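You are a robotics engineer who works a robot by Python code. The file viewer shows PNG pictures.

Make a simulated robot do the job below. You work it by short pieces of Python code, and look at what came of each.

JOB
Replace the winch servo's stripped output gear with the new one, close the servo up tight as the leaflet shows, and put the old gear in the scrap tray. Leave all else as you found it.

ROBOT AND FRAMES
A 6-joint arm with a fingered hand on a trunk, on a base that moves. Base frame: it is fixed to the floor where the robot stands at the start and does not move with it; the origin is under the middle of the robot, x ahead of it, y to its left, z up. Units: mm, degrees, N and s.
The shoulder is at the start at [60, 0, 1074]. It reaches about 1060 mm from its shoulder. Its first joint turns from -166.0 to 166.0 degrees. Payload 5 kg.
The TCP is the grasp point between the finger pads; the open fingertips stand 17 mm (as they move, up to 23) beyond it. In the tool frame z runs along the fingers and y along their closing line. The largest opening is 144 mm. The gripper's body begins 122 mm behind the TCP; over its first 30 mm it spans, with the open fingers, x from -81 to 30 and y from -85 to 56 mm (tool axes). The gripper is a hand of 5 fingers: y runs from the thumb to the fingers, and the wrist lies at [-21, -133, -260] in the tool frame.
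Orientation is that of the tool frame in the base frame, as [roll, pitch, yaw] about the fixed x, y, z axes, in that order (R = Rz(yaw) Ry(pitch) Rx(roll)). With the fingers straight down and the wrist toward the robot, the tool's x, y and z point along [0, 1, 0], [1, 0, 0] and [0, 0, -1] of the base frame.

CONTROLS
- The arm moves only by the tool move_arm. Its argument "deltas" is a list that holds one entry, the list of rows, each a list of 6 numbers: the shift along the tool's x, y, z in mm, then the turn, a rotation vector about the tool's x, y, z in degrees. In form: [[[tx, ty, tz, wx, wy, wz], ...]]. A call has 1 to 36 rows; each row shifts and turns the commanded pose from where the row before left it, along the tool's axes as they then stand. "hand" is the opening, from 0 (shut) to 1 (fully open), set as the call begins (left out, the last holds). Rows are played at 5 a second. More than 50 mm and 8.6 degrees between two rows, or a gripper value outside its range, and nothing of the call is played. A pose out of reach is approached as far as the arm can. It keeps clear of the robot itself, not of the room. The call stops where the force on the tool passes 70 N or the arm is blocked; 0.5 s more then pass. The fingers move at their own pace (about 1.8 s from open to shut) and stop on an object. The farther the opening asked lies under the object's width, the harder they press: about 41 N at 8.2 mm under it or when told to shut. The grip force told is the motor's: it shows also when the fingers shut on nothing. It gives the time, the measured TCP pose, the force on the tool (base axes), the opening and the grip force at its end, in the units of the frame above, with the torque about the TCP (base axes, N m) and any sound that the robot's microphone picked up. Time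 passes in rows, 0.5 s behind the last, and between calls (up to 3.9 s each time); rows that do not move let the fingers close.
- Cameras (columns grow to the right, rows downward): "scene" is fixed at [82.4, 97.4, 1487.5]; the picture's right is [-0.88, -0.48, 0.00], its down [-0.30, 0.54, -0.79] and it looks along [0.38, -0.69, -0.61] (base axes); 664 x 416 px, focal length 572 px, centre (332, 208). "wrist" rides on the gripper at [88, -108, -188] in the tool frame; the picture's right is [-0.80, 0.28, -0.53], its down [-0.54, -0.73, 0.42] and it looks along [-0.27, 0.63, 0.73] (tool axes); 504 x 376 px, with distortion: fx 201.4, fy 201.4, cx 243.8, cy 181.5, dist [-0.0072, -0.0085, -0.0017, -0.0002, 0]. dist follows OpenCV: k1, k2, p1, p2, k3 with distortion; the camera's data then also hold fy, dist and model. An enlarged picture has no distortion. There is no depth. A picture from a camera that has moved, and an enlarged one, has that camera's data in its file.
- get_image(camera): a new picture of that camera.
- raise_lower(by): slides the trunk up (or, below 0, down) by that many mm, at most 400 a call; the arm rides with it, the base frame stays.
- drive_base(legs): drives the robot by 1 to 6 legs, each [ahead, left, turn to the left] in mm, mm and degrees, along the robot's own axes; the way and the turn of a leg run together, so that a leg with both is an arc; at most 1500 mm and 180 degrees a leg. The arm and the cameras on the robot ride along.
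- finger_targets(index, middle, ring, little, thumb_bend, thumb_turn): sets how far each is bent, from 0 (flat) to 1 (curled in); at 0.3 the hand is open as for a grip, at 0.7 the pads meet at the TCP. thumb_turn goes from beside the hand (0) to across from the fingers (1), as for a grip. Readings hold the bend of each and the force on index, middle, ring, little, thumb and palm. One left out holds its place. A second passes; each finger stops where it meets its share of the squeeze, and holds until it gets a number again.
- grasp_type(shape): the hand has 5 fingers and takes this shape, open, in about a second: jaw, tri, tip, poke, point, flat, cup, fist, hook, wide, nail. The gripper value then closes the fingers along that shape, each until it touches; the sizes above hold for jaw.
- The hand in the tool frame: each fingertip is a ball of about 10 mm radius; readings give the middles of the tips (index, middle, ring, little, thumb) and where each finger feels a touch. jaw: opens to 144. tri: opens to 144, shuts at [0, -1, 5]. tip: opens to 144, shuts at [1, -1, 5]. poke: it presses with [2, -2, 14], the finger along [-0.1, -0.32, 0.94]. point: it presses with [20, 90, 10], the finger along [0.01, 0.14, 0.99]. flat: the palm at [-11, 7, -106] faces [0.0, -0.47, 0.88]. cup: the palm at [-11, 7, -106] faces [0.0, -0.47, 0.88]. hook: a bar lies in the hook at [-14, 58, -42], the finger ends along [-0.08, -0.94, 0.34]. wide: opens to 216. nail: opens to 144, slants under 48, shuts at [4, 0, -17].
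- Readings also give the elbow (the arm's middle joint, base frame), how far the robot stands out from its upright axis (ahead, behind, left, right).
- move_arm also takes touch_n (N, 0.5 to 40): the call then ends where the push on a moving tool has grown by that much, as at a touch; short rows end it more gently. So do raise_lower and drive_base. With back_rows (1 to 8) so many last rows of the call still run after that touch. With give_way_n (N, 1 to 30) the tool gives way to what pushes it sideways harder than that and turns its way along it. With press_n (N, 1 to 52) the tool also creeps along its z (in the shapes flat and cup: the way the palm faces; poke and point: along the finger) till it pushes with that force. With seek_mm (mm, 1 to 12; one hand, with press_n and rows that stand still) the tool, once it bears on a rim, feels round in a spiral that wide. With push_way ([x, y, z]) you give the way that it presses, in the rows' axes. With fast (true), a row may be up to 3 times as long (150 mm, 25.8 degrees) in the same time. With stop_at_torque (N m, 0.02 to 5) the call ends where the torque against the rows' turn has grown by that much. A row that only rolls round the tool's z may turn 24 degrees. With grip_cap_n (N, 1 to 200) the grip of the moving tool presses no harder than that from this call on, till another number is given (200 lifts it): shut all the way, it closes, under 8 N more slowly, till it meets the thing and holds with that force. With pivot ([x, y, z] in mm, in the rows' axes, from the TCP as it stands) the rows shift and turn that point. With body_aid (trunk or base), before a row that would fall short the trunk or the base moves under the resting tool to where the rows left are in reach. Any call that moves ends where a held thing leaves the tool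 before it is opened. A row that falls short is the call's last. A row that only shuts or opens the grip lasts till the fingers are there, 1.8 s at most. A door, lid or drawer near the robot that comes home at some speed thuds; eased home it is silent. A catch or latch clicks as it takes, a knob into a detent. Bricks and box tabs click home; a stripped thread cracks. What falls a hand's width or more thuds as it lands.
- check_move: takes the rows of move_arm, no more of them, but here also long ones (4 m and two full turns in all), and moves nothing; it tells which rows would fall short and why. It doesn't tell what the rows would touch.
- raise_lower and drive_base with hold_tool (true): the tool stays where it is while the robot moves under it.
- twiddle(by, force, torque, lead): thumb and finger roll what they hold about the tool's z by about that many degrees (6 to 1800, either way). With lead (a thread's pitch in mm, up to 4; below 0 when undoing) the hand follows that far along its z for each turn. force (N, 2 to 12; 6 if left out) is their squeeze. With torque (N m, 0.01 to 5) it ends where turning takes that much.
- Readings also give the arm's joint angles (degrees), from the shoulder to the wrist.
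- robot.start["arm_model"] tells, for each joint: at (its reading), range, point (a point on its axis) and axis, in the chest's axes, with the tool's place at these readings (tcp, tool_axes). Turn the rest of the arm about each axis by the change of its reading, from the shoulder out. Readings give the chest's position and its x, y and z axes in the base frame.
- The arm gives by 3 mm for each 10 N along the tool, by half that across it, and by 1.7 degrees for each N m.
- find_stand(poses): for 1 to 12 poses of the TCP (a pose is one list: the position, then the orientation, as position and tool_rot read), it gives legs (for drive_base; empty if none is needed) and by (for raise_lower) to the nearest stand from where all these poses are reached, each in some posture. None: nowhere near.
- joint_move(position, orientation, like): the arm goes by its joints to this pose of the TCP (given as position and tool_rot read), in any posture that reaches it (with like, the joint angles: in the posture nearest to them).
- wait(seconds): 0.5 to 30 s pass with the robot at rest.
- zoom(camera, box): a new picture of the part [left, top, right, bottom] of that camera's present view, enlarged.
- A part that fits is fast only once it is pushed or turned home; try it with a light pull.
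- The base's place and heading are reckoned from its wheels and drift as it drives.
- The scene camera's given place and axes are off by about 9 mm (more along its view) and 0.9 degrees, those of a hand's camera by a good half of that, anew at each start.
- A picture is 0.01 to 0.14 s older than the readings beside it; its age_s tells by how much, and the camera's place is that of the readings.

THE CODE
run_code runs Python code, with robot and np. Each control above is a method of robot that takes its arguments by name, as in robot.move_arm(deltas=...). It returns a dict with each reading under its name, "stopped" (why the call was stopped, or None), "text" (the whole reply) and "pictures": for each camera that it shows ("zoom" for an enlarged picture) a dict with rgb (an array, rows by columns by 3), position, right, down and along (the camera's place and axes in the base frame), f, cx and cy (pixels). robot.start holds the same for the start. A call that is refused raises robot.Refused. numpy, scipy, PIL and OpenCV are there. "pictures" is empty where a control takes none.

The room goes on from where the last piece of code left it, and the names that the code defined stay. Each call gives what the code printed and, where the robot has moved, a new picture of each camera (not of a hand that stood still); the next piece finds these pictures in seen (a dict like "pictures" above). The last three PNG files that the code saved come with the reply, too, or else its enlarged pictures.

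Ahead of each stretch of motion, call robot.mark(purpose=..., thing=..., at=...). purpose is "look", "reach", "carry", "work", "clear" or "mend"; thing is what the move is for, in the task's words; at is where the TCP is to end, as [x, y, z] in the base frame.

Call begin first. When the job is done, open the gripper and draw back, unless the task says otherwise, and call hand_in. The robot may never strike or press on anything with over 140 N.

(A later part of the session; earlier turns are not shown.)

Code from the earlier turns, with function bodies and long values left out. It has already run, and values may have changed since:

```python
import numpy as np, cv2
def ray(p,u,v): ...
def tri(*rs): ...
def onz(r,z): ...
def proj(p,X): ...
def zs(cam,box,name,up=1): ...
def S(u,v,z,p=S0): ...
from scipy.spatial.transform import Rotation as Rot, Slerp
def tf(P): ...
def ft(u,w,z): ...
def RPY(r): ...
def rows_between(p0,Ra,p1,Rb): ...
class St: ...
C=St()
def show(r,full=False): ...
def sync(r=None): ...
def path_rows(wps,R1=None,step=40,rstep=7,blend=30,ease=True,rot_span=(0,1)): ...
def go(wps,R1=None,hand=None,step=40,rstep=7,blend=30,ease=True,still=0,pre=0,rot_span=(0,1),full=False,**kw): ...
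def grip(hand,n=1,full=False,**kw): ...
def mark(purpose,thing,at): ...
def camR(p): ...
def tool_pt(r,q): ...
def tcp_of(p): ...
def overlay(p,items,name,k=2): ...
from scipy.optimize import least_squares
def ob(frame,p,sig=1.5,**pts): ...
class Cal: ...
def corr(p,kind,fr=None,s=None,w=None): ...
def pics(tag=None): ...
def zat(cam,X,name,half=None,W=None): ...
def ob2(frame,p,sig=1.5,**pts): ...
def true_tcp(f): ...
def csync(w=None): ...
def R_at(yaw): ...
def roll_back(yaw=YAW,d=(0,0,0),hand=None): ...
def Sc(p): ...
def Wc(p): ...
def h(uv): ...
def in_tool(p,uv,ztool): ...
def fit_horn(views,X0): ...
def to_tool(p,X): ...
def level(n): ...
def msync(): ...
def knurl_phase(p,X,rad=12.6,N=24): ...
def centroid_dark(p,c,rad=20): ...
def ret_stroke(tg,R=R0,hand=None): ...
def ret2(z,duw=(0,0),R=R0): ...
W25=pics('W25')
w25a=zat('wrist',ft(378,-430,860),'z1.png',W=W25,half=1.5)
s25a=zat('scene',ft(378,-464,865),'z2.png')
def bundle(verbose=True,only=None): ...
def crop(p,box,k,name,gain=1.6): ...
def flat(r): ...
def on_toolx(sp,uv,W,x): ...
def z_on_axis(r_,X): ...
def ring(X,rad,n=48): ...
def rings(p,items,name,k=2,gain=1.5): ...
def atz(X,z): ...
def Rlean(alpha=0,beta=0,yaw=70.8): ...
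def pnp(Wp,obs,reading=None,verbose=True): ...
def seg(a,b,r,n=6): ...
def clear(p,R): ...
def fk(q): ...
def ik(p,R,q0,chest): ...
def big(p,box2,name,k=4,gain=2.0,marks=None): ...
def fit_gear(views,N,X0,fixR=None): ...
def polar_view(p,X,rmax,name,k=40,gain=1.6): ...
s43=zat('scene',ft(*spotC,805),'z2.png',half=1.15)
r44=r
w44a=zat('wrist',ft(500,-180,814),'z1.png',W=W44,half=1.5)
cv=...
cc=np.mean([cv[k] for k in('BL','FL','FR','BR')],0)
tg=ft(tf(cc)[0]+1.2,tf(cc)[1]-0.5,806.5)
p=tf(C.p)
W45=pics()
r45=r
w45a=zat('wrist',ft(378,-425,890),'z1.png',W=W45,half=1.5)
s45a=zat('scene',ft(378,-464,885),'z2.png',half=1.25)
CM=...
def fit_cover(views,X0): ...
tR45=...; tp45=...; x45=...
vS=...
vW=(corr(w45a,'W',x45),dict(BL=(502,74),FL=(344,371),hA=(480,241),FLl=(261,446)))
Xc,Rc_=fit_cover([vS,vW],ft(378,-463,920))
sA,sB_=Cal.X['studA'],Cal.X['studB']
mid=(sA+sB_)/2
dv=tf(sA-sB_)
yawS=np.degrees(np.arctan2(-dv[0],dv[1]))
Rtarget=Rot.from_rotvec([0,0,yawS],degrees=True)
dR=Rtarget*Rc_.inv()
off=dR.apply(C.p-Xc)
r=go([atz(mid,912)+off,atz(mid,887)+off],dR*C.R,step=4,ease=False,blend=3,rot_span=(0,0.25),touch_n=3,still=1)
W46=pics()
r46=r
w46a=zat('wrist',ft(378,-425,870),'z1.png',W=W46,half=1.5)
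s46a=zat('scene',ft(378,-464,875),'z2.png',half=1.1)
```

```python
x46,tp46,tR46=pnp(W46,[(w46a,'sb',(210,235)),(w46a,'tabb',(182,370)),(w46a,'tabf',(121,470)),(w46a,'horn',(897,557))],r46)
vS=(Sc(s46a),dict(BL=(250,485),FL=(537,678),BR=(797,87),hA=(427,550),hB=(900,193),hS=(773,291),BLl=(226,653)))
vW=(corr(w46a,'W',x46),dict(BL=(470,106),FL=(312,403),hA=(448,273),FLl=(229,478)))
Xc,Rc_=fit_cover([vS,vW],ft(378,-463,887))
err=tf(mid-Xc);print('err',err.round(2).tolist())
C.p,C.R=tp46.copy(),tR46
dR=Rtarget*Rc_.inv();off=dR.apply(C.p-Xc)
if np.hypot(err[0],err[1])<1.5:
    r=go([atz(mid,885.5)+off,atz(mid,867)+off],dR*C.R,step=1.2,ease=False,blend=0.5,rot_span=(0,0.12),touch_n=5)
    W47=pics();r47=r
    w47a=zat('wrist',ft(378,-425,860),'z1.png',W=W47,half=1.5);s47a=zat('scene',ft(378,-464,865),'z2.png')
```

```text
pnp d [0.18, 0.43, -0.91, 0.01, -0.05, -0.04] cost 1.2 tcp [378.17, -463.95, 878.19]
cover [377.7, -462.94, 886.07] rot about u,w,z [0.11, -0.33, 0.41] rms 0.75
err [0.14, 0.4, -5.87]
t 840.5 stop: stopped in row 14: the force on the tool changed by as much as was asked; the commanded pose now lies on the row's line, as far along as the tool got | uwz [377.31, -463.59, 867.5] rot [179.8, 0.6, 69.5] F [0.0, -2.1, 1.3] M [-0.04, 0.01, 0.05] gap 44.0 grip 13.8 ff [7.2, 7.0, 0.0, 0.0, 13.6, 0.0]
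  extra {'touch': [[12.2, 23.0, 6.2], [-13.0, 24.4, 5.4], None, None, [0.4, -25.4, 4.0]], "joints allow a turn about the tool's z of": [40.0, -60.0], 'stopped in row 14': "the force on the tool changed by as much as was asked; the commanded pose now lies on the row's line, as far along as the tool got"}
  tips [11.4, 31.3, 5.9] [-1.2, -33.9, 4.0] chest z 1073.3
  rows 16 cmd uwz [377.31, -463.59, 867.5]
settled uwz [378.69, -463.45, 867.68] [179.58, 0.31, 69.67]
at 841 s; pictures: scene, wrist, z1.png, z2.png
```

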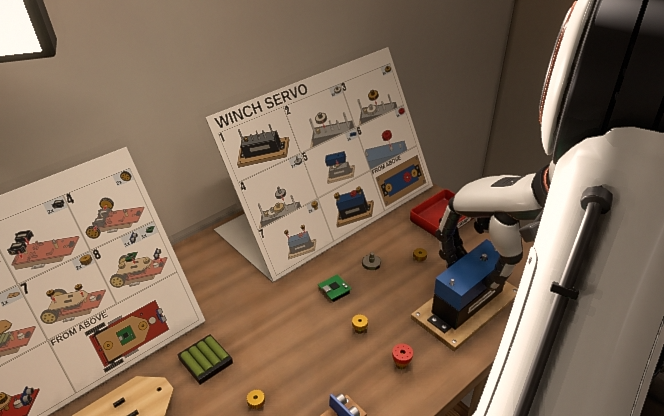

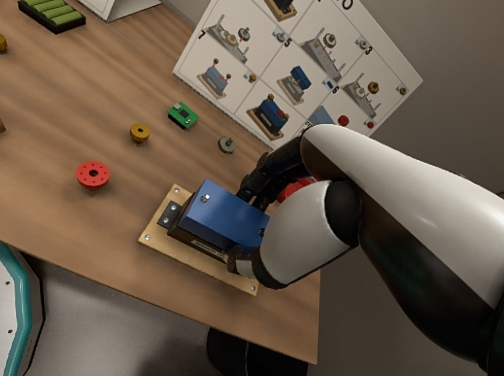

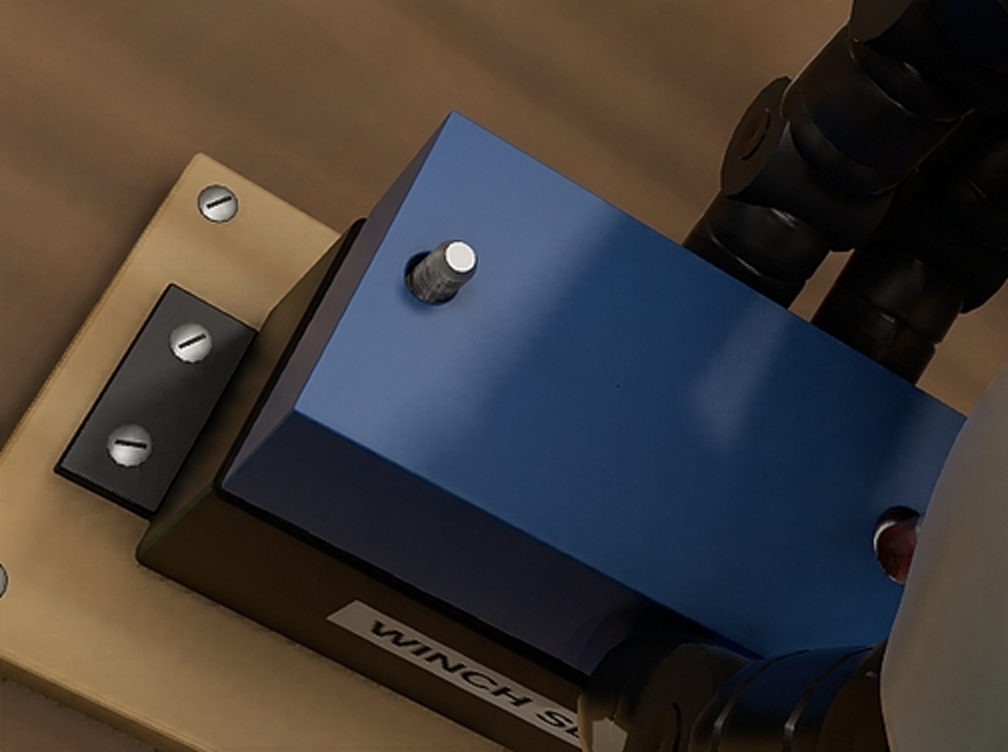

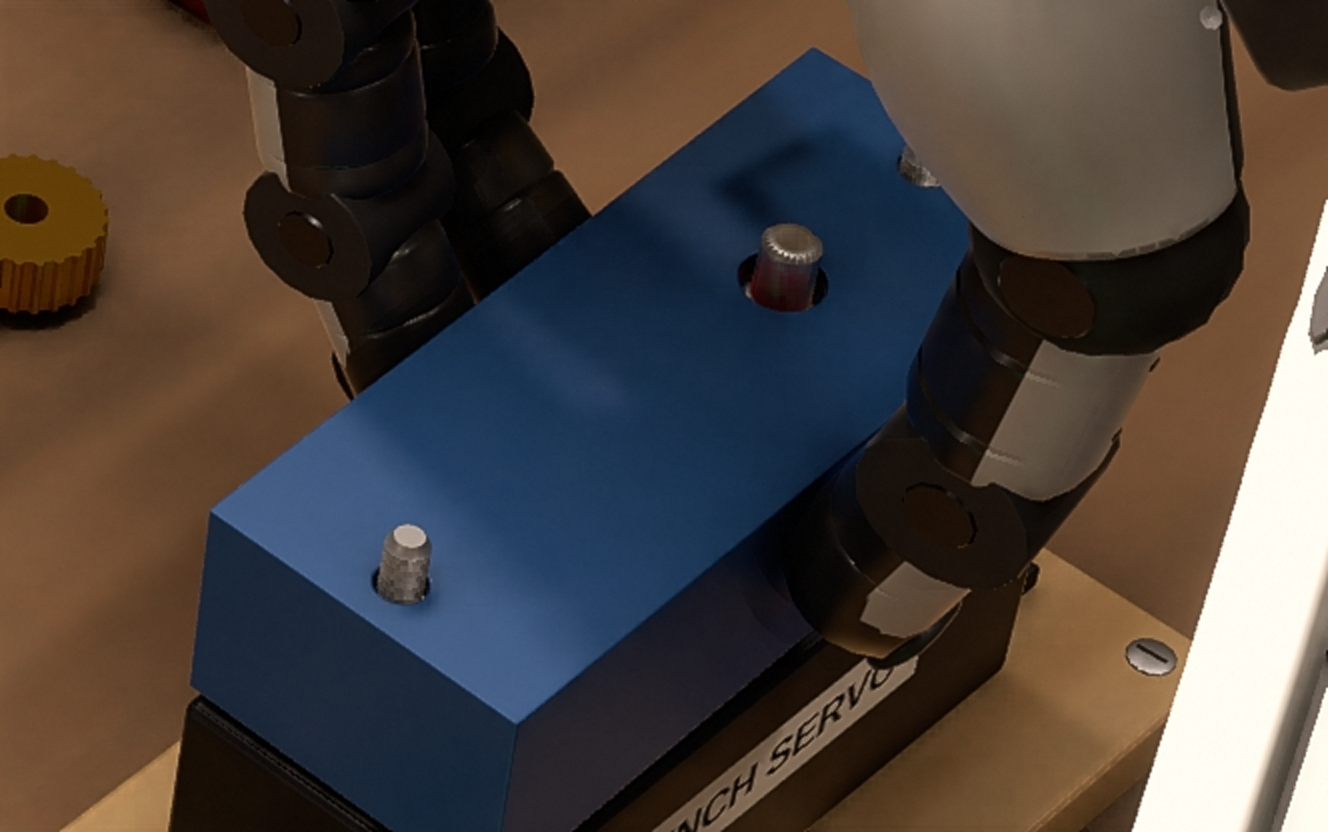

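```python
x47,tp47,tR47=pnp(W47,[(w47a,'sb',(218,203)),(w47a,'tabb',(191,343)),(w47a,'tabf',(130,445)),(w47a,'studA',(460,257))],r47)
vS=(Sc(s47a),dict(BL=(210,511),FL=(517,724),BR=(812,47),hA=(401,582),hS=(783,281),BLl=(191,685)))
vW=(corr(w47a,'W',x47),dict(BL=(453,111),FL=(294,411),hA=(432,279),FLl=(219,483)))
Xc,Rc_=fit_cover([vS,vW],ft(378,-463,875))
for k,s in (('hA','studA'),('hB','studB'),('hS','horn')): print(k,(tf(Xc+Rc_.apply(ft(*CM[k])))-tf(Cal.X[s])*[1,1,0]).round(2).tolist())
fs=big(s47a,(700,100,1000,340),'z1.png')
```

```text
pnp d [-0.51, 0.02, -0.24, 0.03, 0.03, 0.01] cost 0.5 tcp [378.2, -463.6, 867.45]
cover [377.4, -462.43, 874.66] rot about u,w,z [-2.34, -0.64, 0.1] rms 0.71
hA [-0.39, 0.18, 872.44]
hB [-0.5, 0.06, 876.88]
hS [-0.46, 0.25, 875.63]
at 841 s; pictures: z1.png
```

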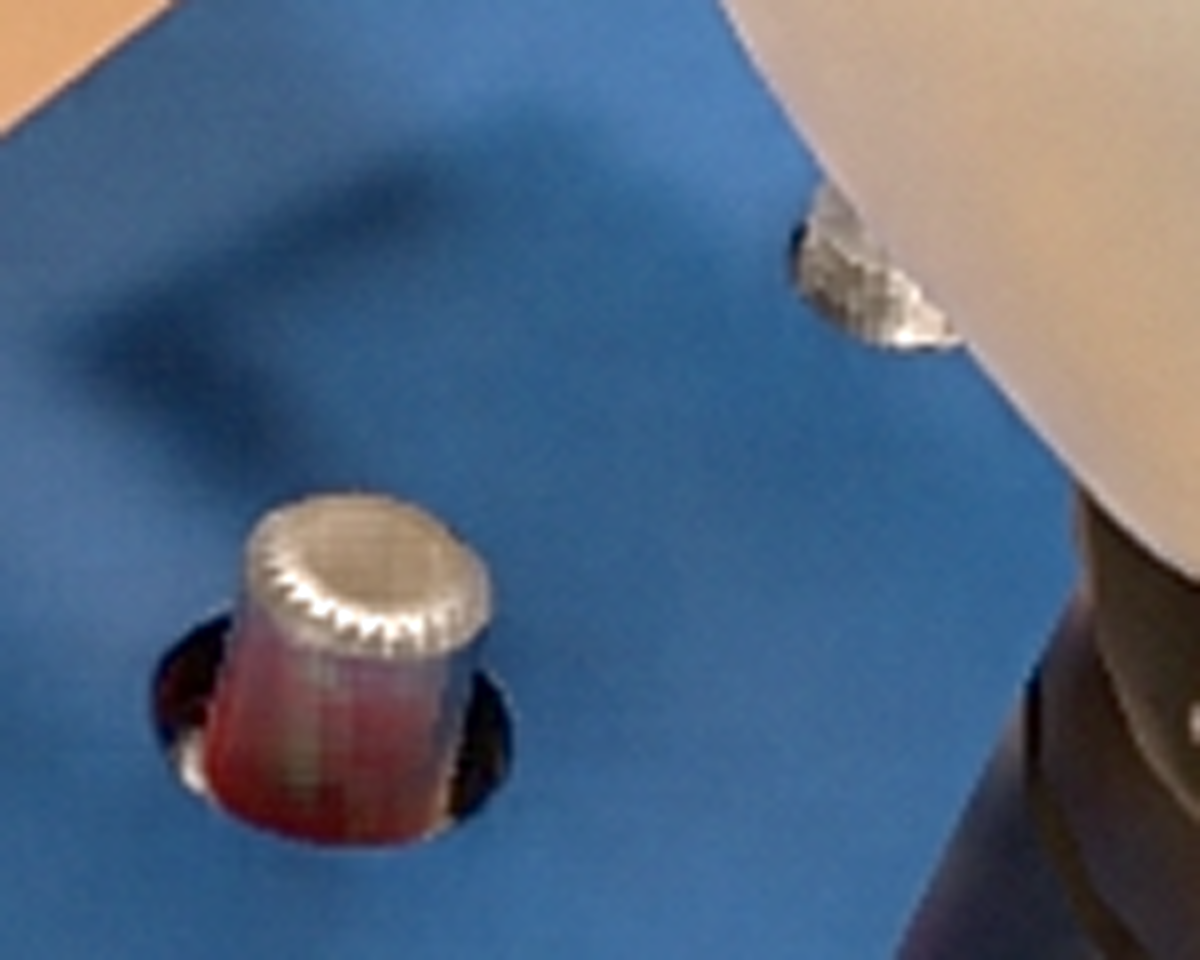

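```python
C.p,C.R=tp47.copy(),tR47
mark('work','blue cover',C.p-[0,0,5])
p0=C.p+ft(0.6,-0.8,0.3)
r=go([p0,p0-[0,0,8]],step=0.6,ease=False,blend=0.2,touch_n=6)
W48=pics();r48=r
w48a=zat('wrist',ft(378,-425,860),'z1.png',W=W48,half=1.5);s48a=zat('scene',ft(378,-464,865),'z2.png')
```

```text
t 842.6 stop: stopped in row 8: the force on the tool changed by as much as was asked; the commanded pose now lies on the row's line, as far along as the tool got | uwz [376.88, -464.49, 867.4] rot [179.8, 0.6, 69.5] F [-0.7, -1.4, 1.5] M [-0.04, 0.04, 0.01] gap 44.8 grip 14.4 ff [7.0, 6.6, 0.0, 0.0, 14.1, 0.0]
  extra {'touch': [[12.2, 24.6, 6.1], [-12.4, 25.2, 5.1], None, None, [-0.1, -25.3, 4.3]], "joints allow a turn about the tool's z of": [40.0, -60.0], 'stopped in row 8': "the force on the tool changed by as much as was asked; the commanded pose now lies on the row's line, as far along as the tool got"}
  tips [11.4, 31.3, 5.9] [-0.5, -34.6, 3.8] chest z 1073.3
  rows 15 cmd uwz [376.88, -464.49, 867.4]
settled uwz [378.16, -464.25, 866.37] [179.7, 0.32, 69.68]
at 843 s; pictures: scene, wrist, z1.png, z2.png
```

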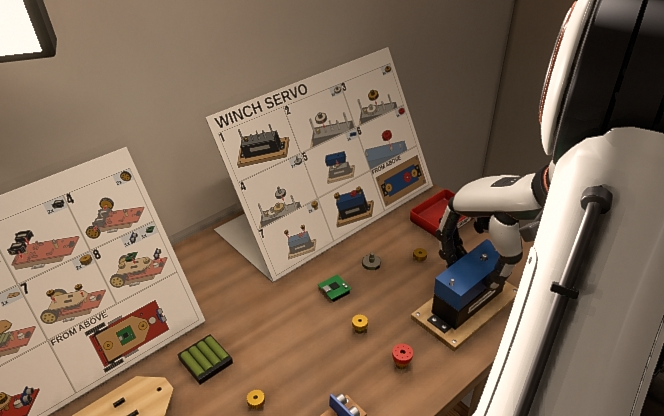

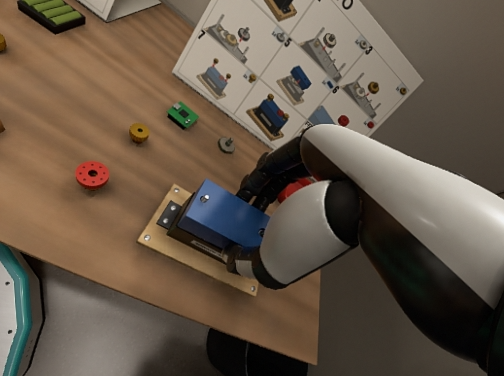

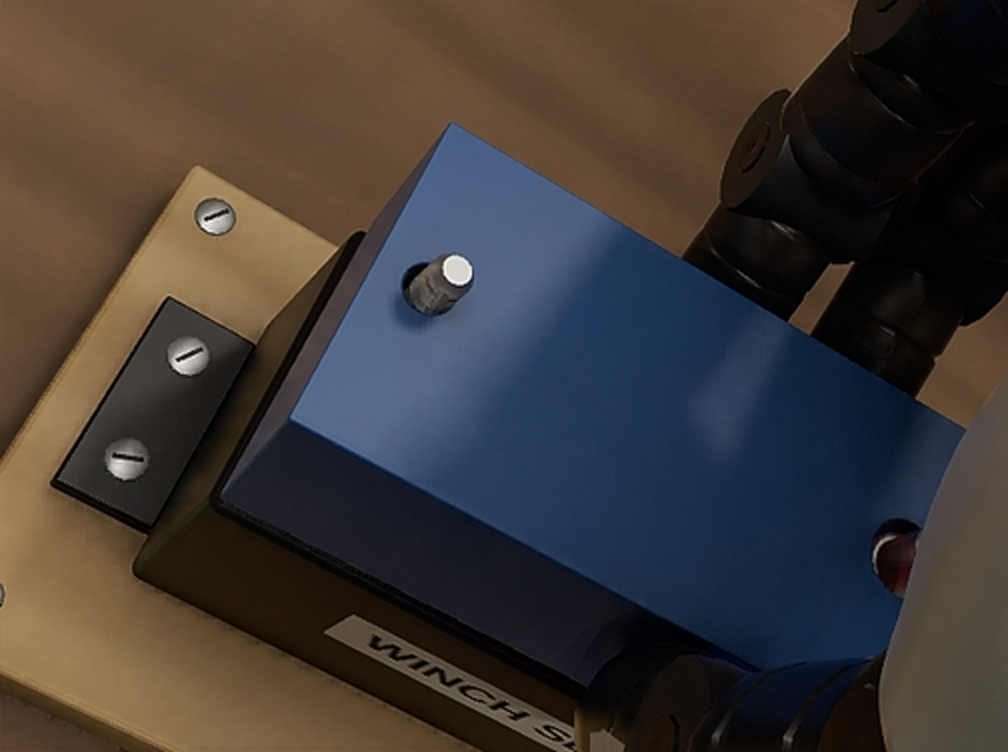

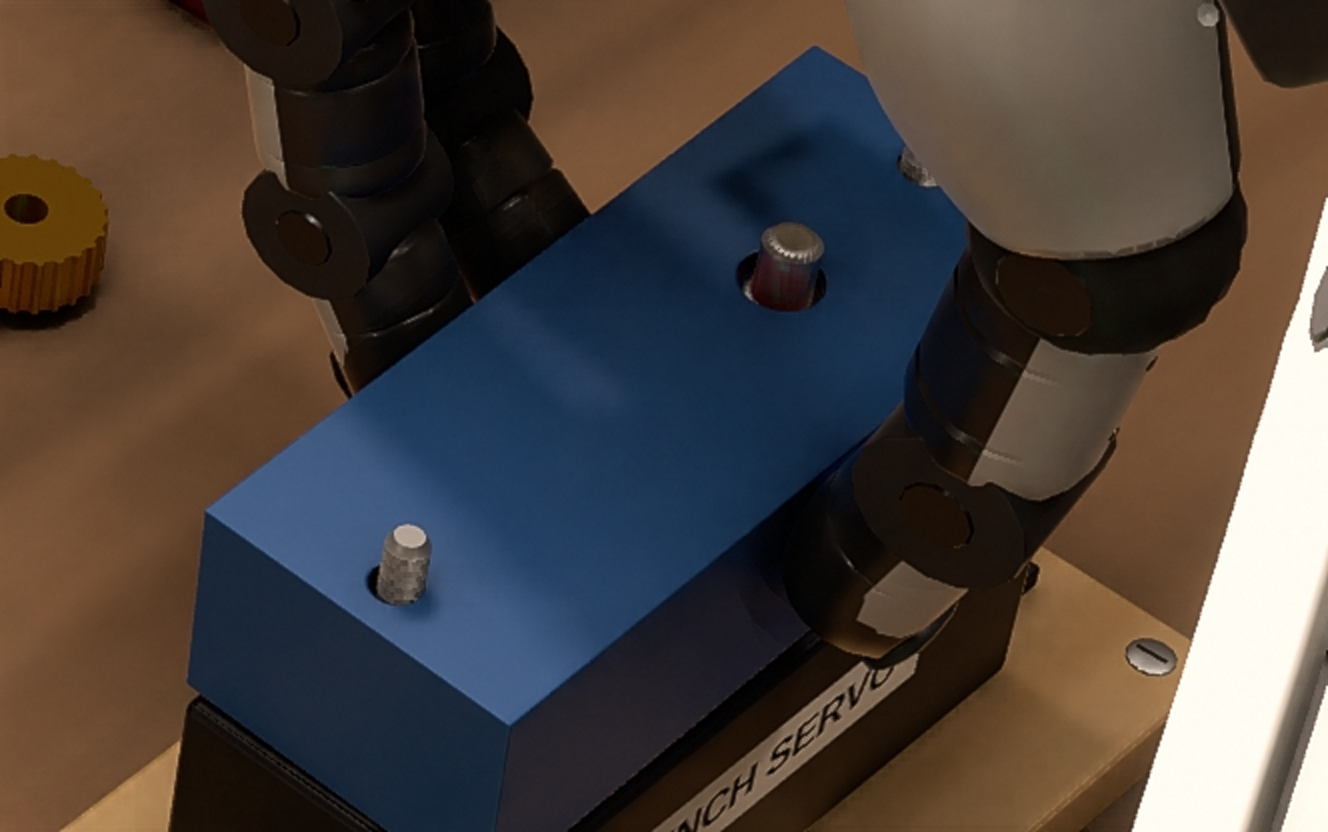

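```python
sync(r48)
piv=Xc+Rc_.apply(ft(*CM['hS']))
dR=Rot.from_rotvec(ft(2.3,0.5,0),degrees=True)
tg=piv+dR.apply(C.p-piv)+ft(0,-0.9,1.5)
mark('mend','blue cover',C.p-[0,0,5])
r=go([tg],dR*C.R,step=1,rstep=0.8,ease=False,still=2)
W49=pics();r49=r
w49a=zat('wrist',ft(378,-425,860),'z1.png',W=W49,half=1.5);s49a=zat('scene',ft(378,-464,865),'z2.png')
```

```text
t 843.7 stop: None | uwz [377.8, -464.38, 867.3] rot [-179.4, -2.2, 69.7] F [-0.3, -0.7, -0.4] M [0.01, -0.03, 0.01] gap 44.5 grip 13.6 ff [7.5, 6.0, 0.0, 0.0, 13.5, 0.0]
  extra {'mean force': [-0.51, 0.05, -0.62], 'touch': [[12.1, 23.9, 5.7], [-13.4, 25.4, 5.4], None, None, [0.0, -25.2, 3.9]], "joints allow a turn about the tool's z of": [40.0, -60.0]}
  tips [11.4, 31.3, 5.9] [-0.5, -34.6, 3.8] chest z 1073.3
  rows 5 cmd uwz [376.81, -465.07, 869.78]
settled uwz [378.84, -464.43, 867.71] [-179.53, -2.45, 69.81]
at 844 s; pictures: scene, wrist, z1.png, z2.png
```

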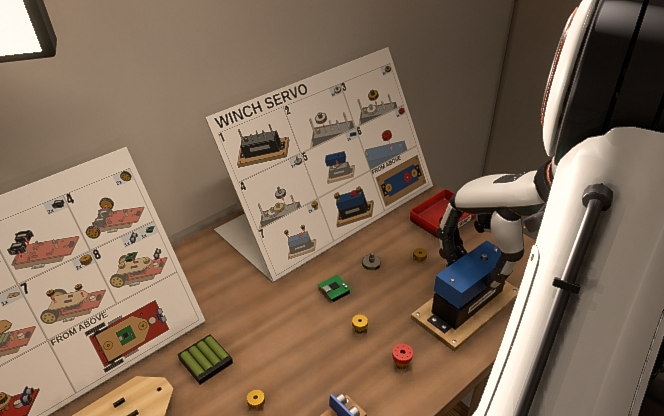

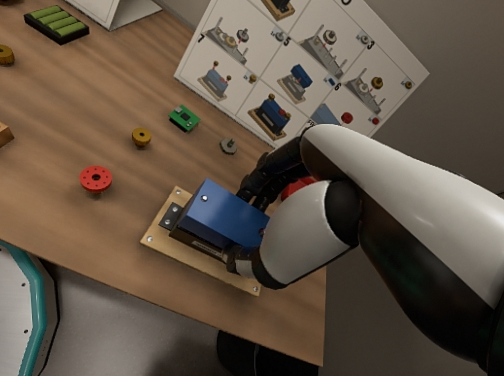

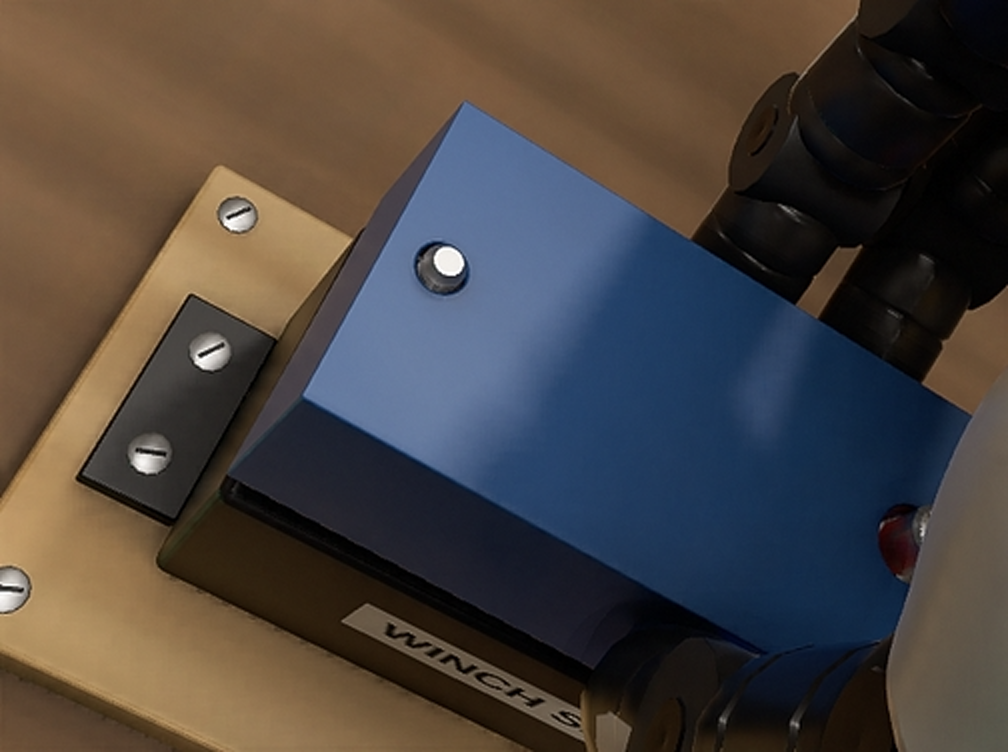

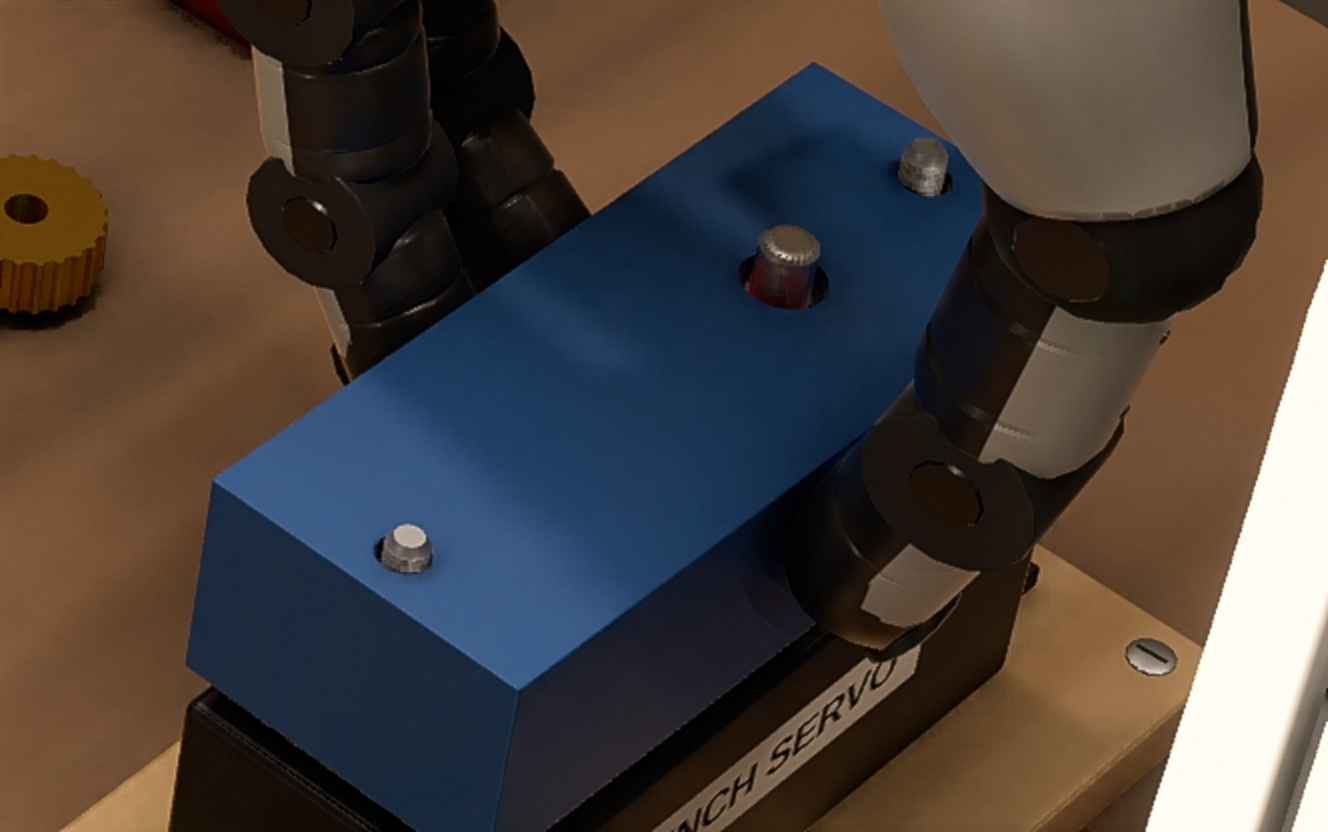

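```python
x49,tp49,tR49=pnp(W49,[(w49a,'sb',(237,214)),(w49a,'tabb',(210,351)),(w49a,'tabf',(150,453)),(w49a,'studA',(448,261))],r49)
vS=(Sc(s49a),dict(BL=(214,480),FL=(519,690),BR=(814,62),hA=(404,552),hS=(784,281),hB=(924,179),BLl=(186,662)))
vW=(corr(w49a,'W',x49),dict(BL=(465,100),FL=(303,397),hA=(442,268),FLl=(226,474)))
Xc,Rc_=fit_cover([vS,vW],ft(378,-463,875))
for k,s in (('hA','studA'),('hB','studB'),('hS','horn')): print(k,(tf(Xc+Rc_.apply(ft(*CM[k])))-tf(Cal.X[s])*[1,1,0]).round(2).tolist())
# the cover as it sat before lifting, by the same method
x25,_,_=pnp(W25,[(w25a,'sb',(186,194)),(w25a,'tabb',(156,334)),(w25a,'tabf',(92,437)),(w25a,'studA',(426,241))])
fit_cover([(Sc(s25a),dict(BL=(214,522),FL=(521,732),BR=(806,85),hA=(404,592),hS=(780,310),BLl=(189,699))),(corr(w25a,'W',x25),dict(BL=(416,100),FL=(252,399),FLl=(172,478)))],ft(378,-463,870))
```

```text
pnp d [0.12, 0.07, -0.1, 0.04, 0.01, -0.01] cost 0.7 tcp [378.93, -464.32, 867.61]
cover [377.84, -463.23, 875.54] rot about u,w,z [1.15, 0.15, -0.36] rms 0.72
hA [0.49, -0.6, 876.63]
hB [-0.48, -0.78, 874.45]
hS [-0.2, -0.57, 875.07]
pnp d [0.41, -0.58, 0.12, -0.01, 0.0, -0.01] cost 0.4 tcp [379.44, -464.21, 860.6]
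cover [378.07, -463.05, 869.69] rot about u,w,z [0.04, -0.2, 0.31] rms 0.79
at 844 s; pictures: none, as the robot has not moved
```

```python
C.p,C.R=tp49.copy(),tR49
dR=Rot.from_rotvec(ft(-0.9,-0.2,0.55),degrees=True);off=dR.apply(C.p-Xc)
c0=ft(378.0,-463.0,0)
mark('work','blue cover',atz(c0,869.8)+off)
r=go([atz(c0,875.3)+off,atz(c0,866)+off],dR*C.R,step=0.7,ease=False,blend=0.1,rot_span=(0,0.12),touch_n=7)
W50=pics();r50=r
w50a=zat('wrist',ft(378,-425,860),'z1.png',W=W50,half=1.5);s50a=zat('scene',ft(378,-464,865),'z2.png')
```

```text
t 846.8 stop: None | uwz [378.34, -464.71, 860.3] rot [-179.8, -1.2, 70.1] F [0.1, 1.5, 5.8] M [0.01, -0.02, 0.0] gap 45.0 grip 13.9 ff [6.8, 6.0, 0.0, 0.0, 13.9, 0.1]
  extra {'touch': [[12.6, 24.4, 6.3], [-13.6, 24.1, 4.7], None, None, [0.0, -26.8, 4.4]], "joints allow a turn about the tool's z of": [40.0, -60.0]}
  tips [12.5, 30.3, 5.8] [-0.5, -34.6, 3.8] chest z 1073.4
  rows 14 cmd uwz [379.12, -464.2, 858.09]
settled uwz [379.95, -464.69, 861.96] [-179.86, -1.39, 70.24]
at 847 s; pictures: scene, wrist, z1.png, z2.png
```

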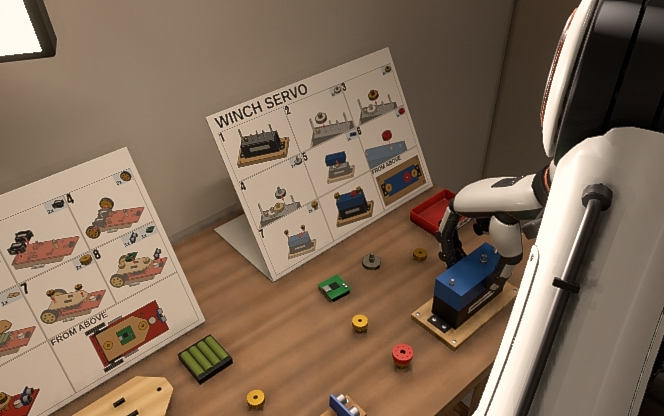

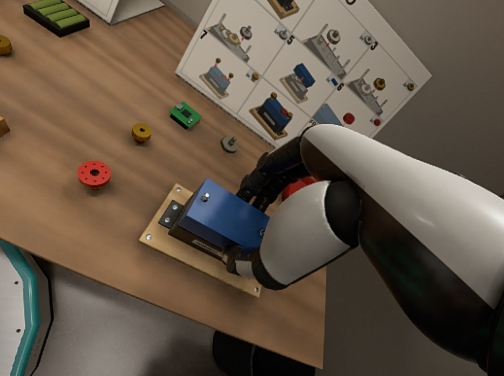

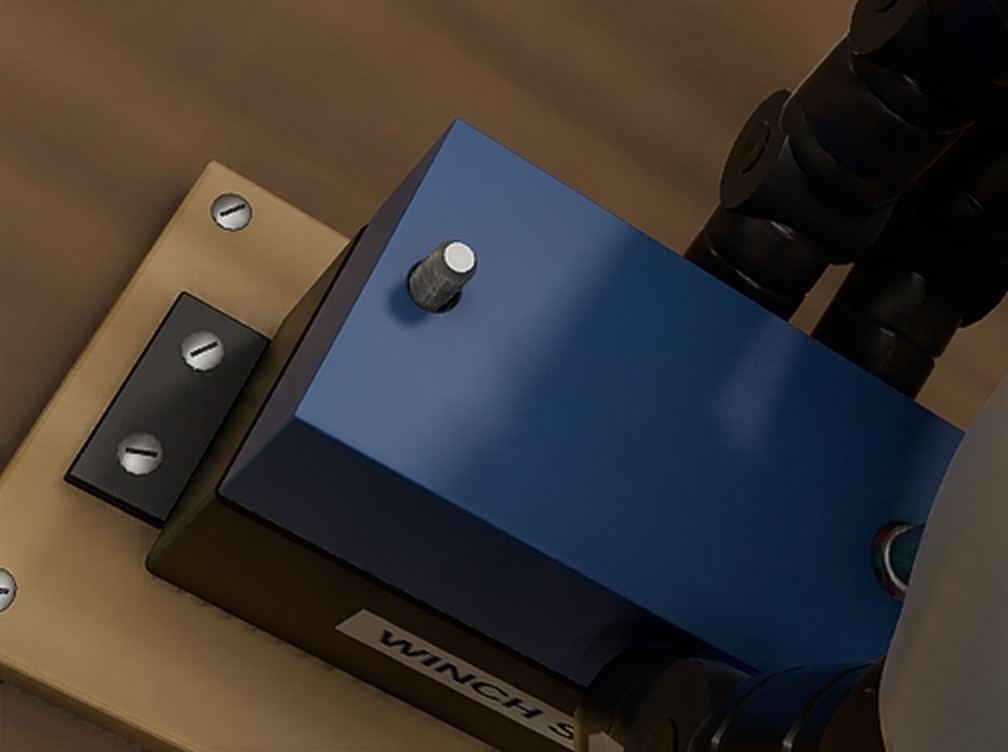

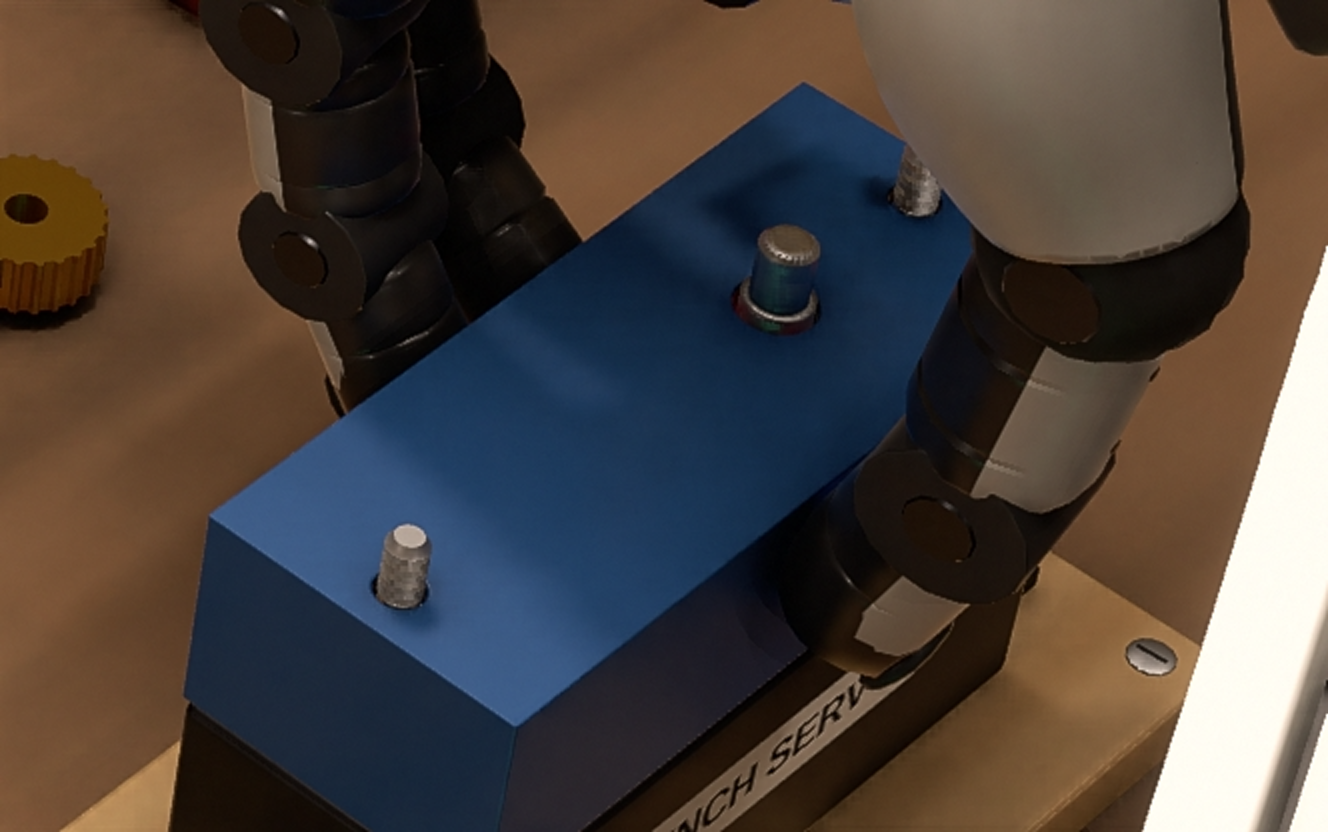

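```python
mark('clear','blue cover',C.p+[0,0,40])
r=robot.move_arm(deltas=[[[0,0,-1.2,0,0,0],[0,0,-1.2,0,0,0]]],hand=62/144);show(r)
W51=msync();r51=r
w51a=zat('wrist',ft(378,-425,860),'z1.png',W=W51,half=1.5);s51a=zat('scene',ft(378,-464,865),'z2.png')
s51b=zat('scene',ft(370,-298,808),'z3.png')
```

```text
t 847.7 stop: None | uwz [377.34, -463.69, 861.7] rot [-179.7, -1.4, 70.0] F [0.4, -0.4, 0.6] M [0.0, 0.01, 0.03] gap 52.1 grip 0.2 ff [0.0, 0.0, 0.0, 0.1, 0.1, 0.0]
  extra {"joints allow a turn about the tool's z of": [40.0, -60.0]}
  tips [11.7, 36.1, 6.5] [-0.3, -37.8, 4.4] chest z 1073.3
at 848 s; pictures: scene, wrist, z1.png, z2.png, z3.png
```

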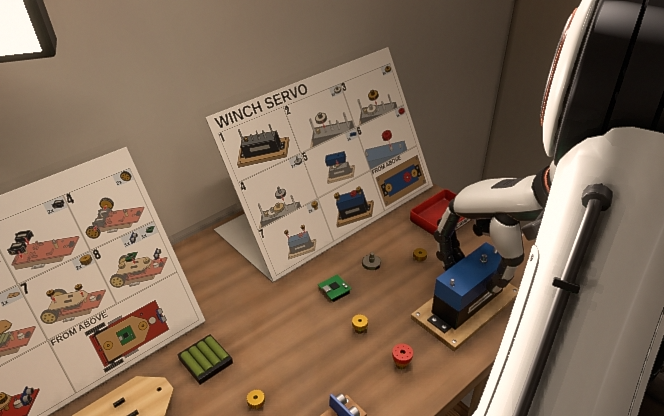

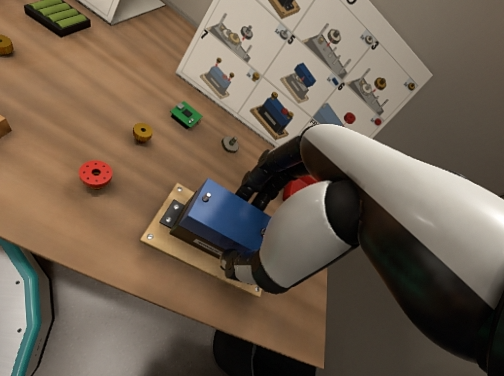

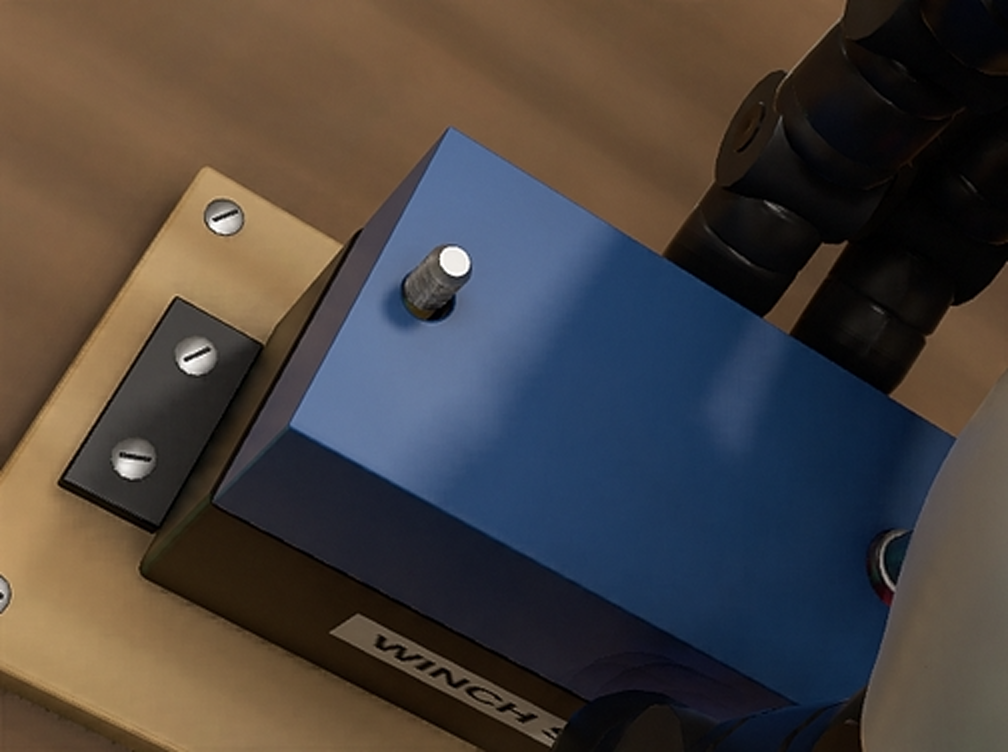

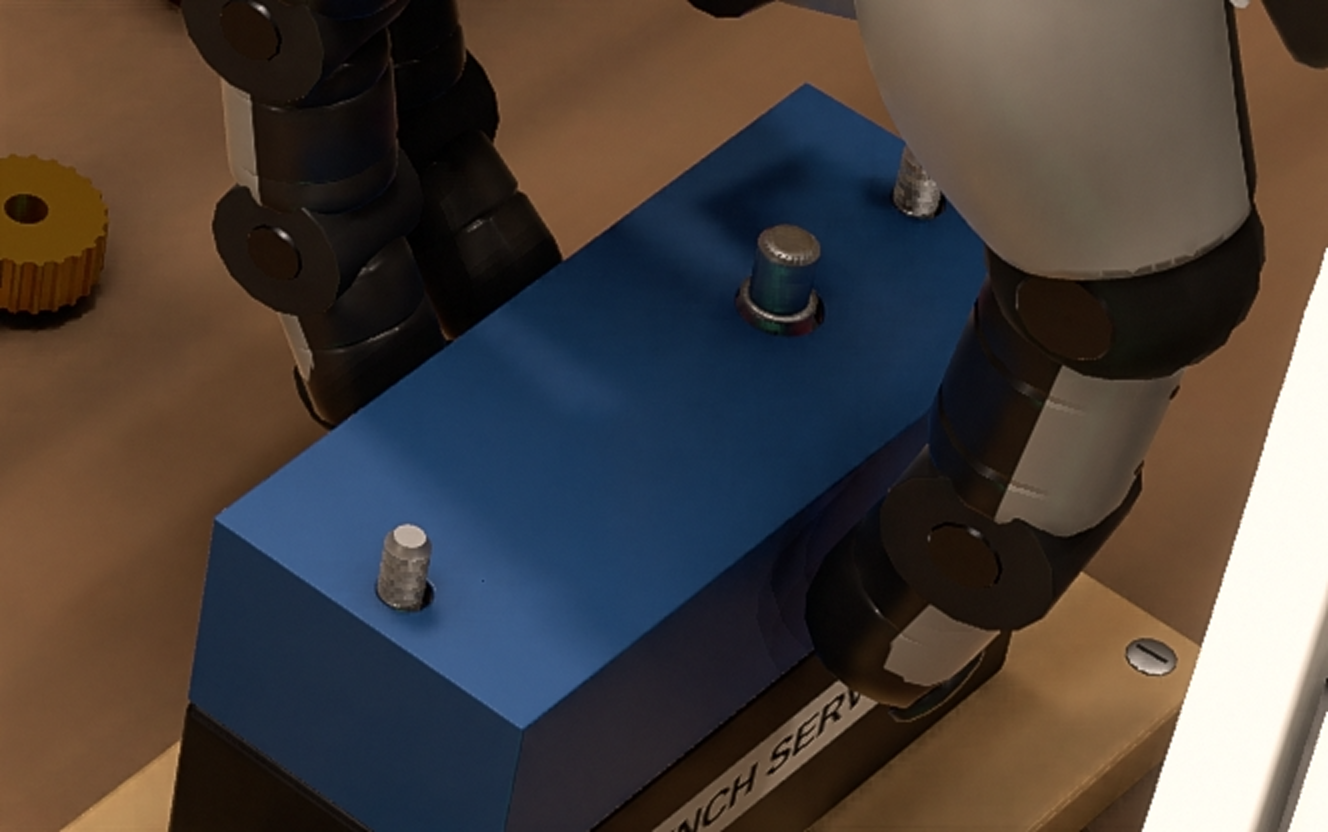

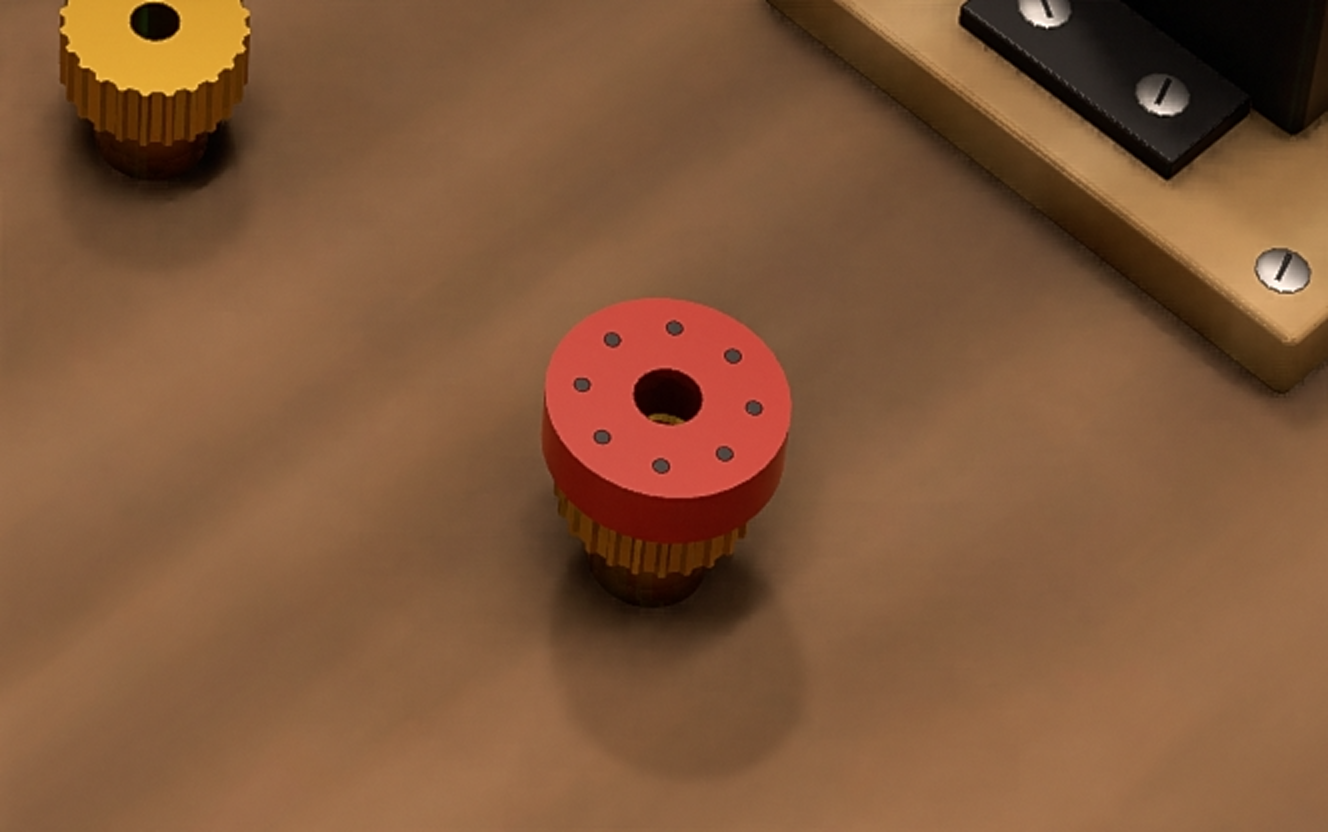

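```python
x51,tp51,tR51=pnp(W51,[(w51a,'sb',(224,217)),(w51a,'tabb',(197,356)),(w51a,'tabf',(134,458)),(w51a,'studA',(455,260))],r51)
Xc,Rc_=fit_cover([(Sc(s51a),dict(BL=(216,516),FL=(524,730),BR=(807,83),hA=(405,592),hS=(781,309),BLl=(189,697))),(corr(w51a,'W',x51),dict(BL=(449,126),FL=(290,427),FLl=(211,500)))],ft(378,-463,870))
hp=onz(ray(Sc(s51b),*h((668,395))),812.2);print('horn parked',tf(hp))
C.p,C.R=tp51.copy(),tR51
Rh=Rlean(2,0)
tgH=atz(hp,809.6)-Rh.apply([1.2,-0.6,5.1])
mark('reach','red horn',tgH)
p=tf(C.p)
r=go([ft(p[0],p[1],915),ft(tf(tgH)[0],tf(tgH)[1],905),tgH+[0,0,32]],Rh,step=30,blend=35,rot_span=(0.3,0.9))
r=robot.grasp_type(shape='tip');show(r)
W52=pics();r52=r
w52a=zat('wrist',hp,'z1.png',W=W52)
```

```text
pnp d [0.05, -0.08, 0.86, 0.03, -0.04, -0.01] cost 1.1 tcp [378.47, -463.69, 861.03]
cover [377.44, -463.73, 869.92] rot about u,w,z [0.29, -0.58, 0.34] rms 0.77
horn parked [ 370.1 -298.3  812.2]
t 850.7 stop: None | uwz [369.75, -300.02, 846.6] rot [178.1, 0.2, 70.6] F [0.1, 1.3, -0.7] M [-0.01, 0.01, -0.01] gap 62.6 grip 0.2 ff [0.1, 0.1, 0.0, 0.0, 0.1, 0.1]
  extra {"joints allow a turn about the tool's z of": [30.0, -70.0]}
  tips [12.6, 40.6, 6.4] [-0.4, -42.8, 3.6] chest z 1073.4
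  rows 12 cmd uwz [370.49, -299.51, 846.72]
t 851.6 stop: None | uwz [369.71, -299.92, 846.9] rot [178.0, 0.3, 70.6] F [-0.1, 0.0, 0.7] M [0.02, -0.04, -0.01] gap 137.8 grip 0.1 ff [0.0, 0.1, 0.1, 0.0, 0.0, 0.0]
  tips [-0.2, 79.0, 5.3] [0.2, -82.3, 3.1] chest z 1073.4
settled uwz [370.26, -299.86, 846.91] [177.98, 0.2, 70.66]
at 852 s; pictures: scene, wrist, z1.png
```

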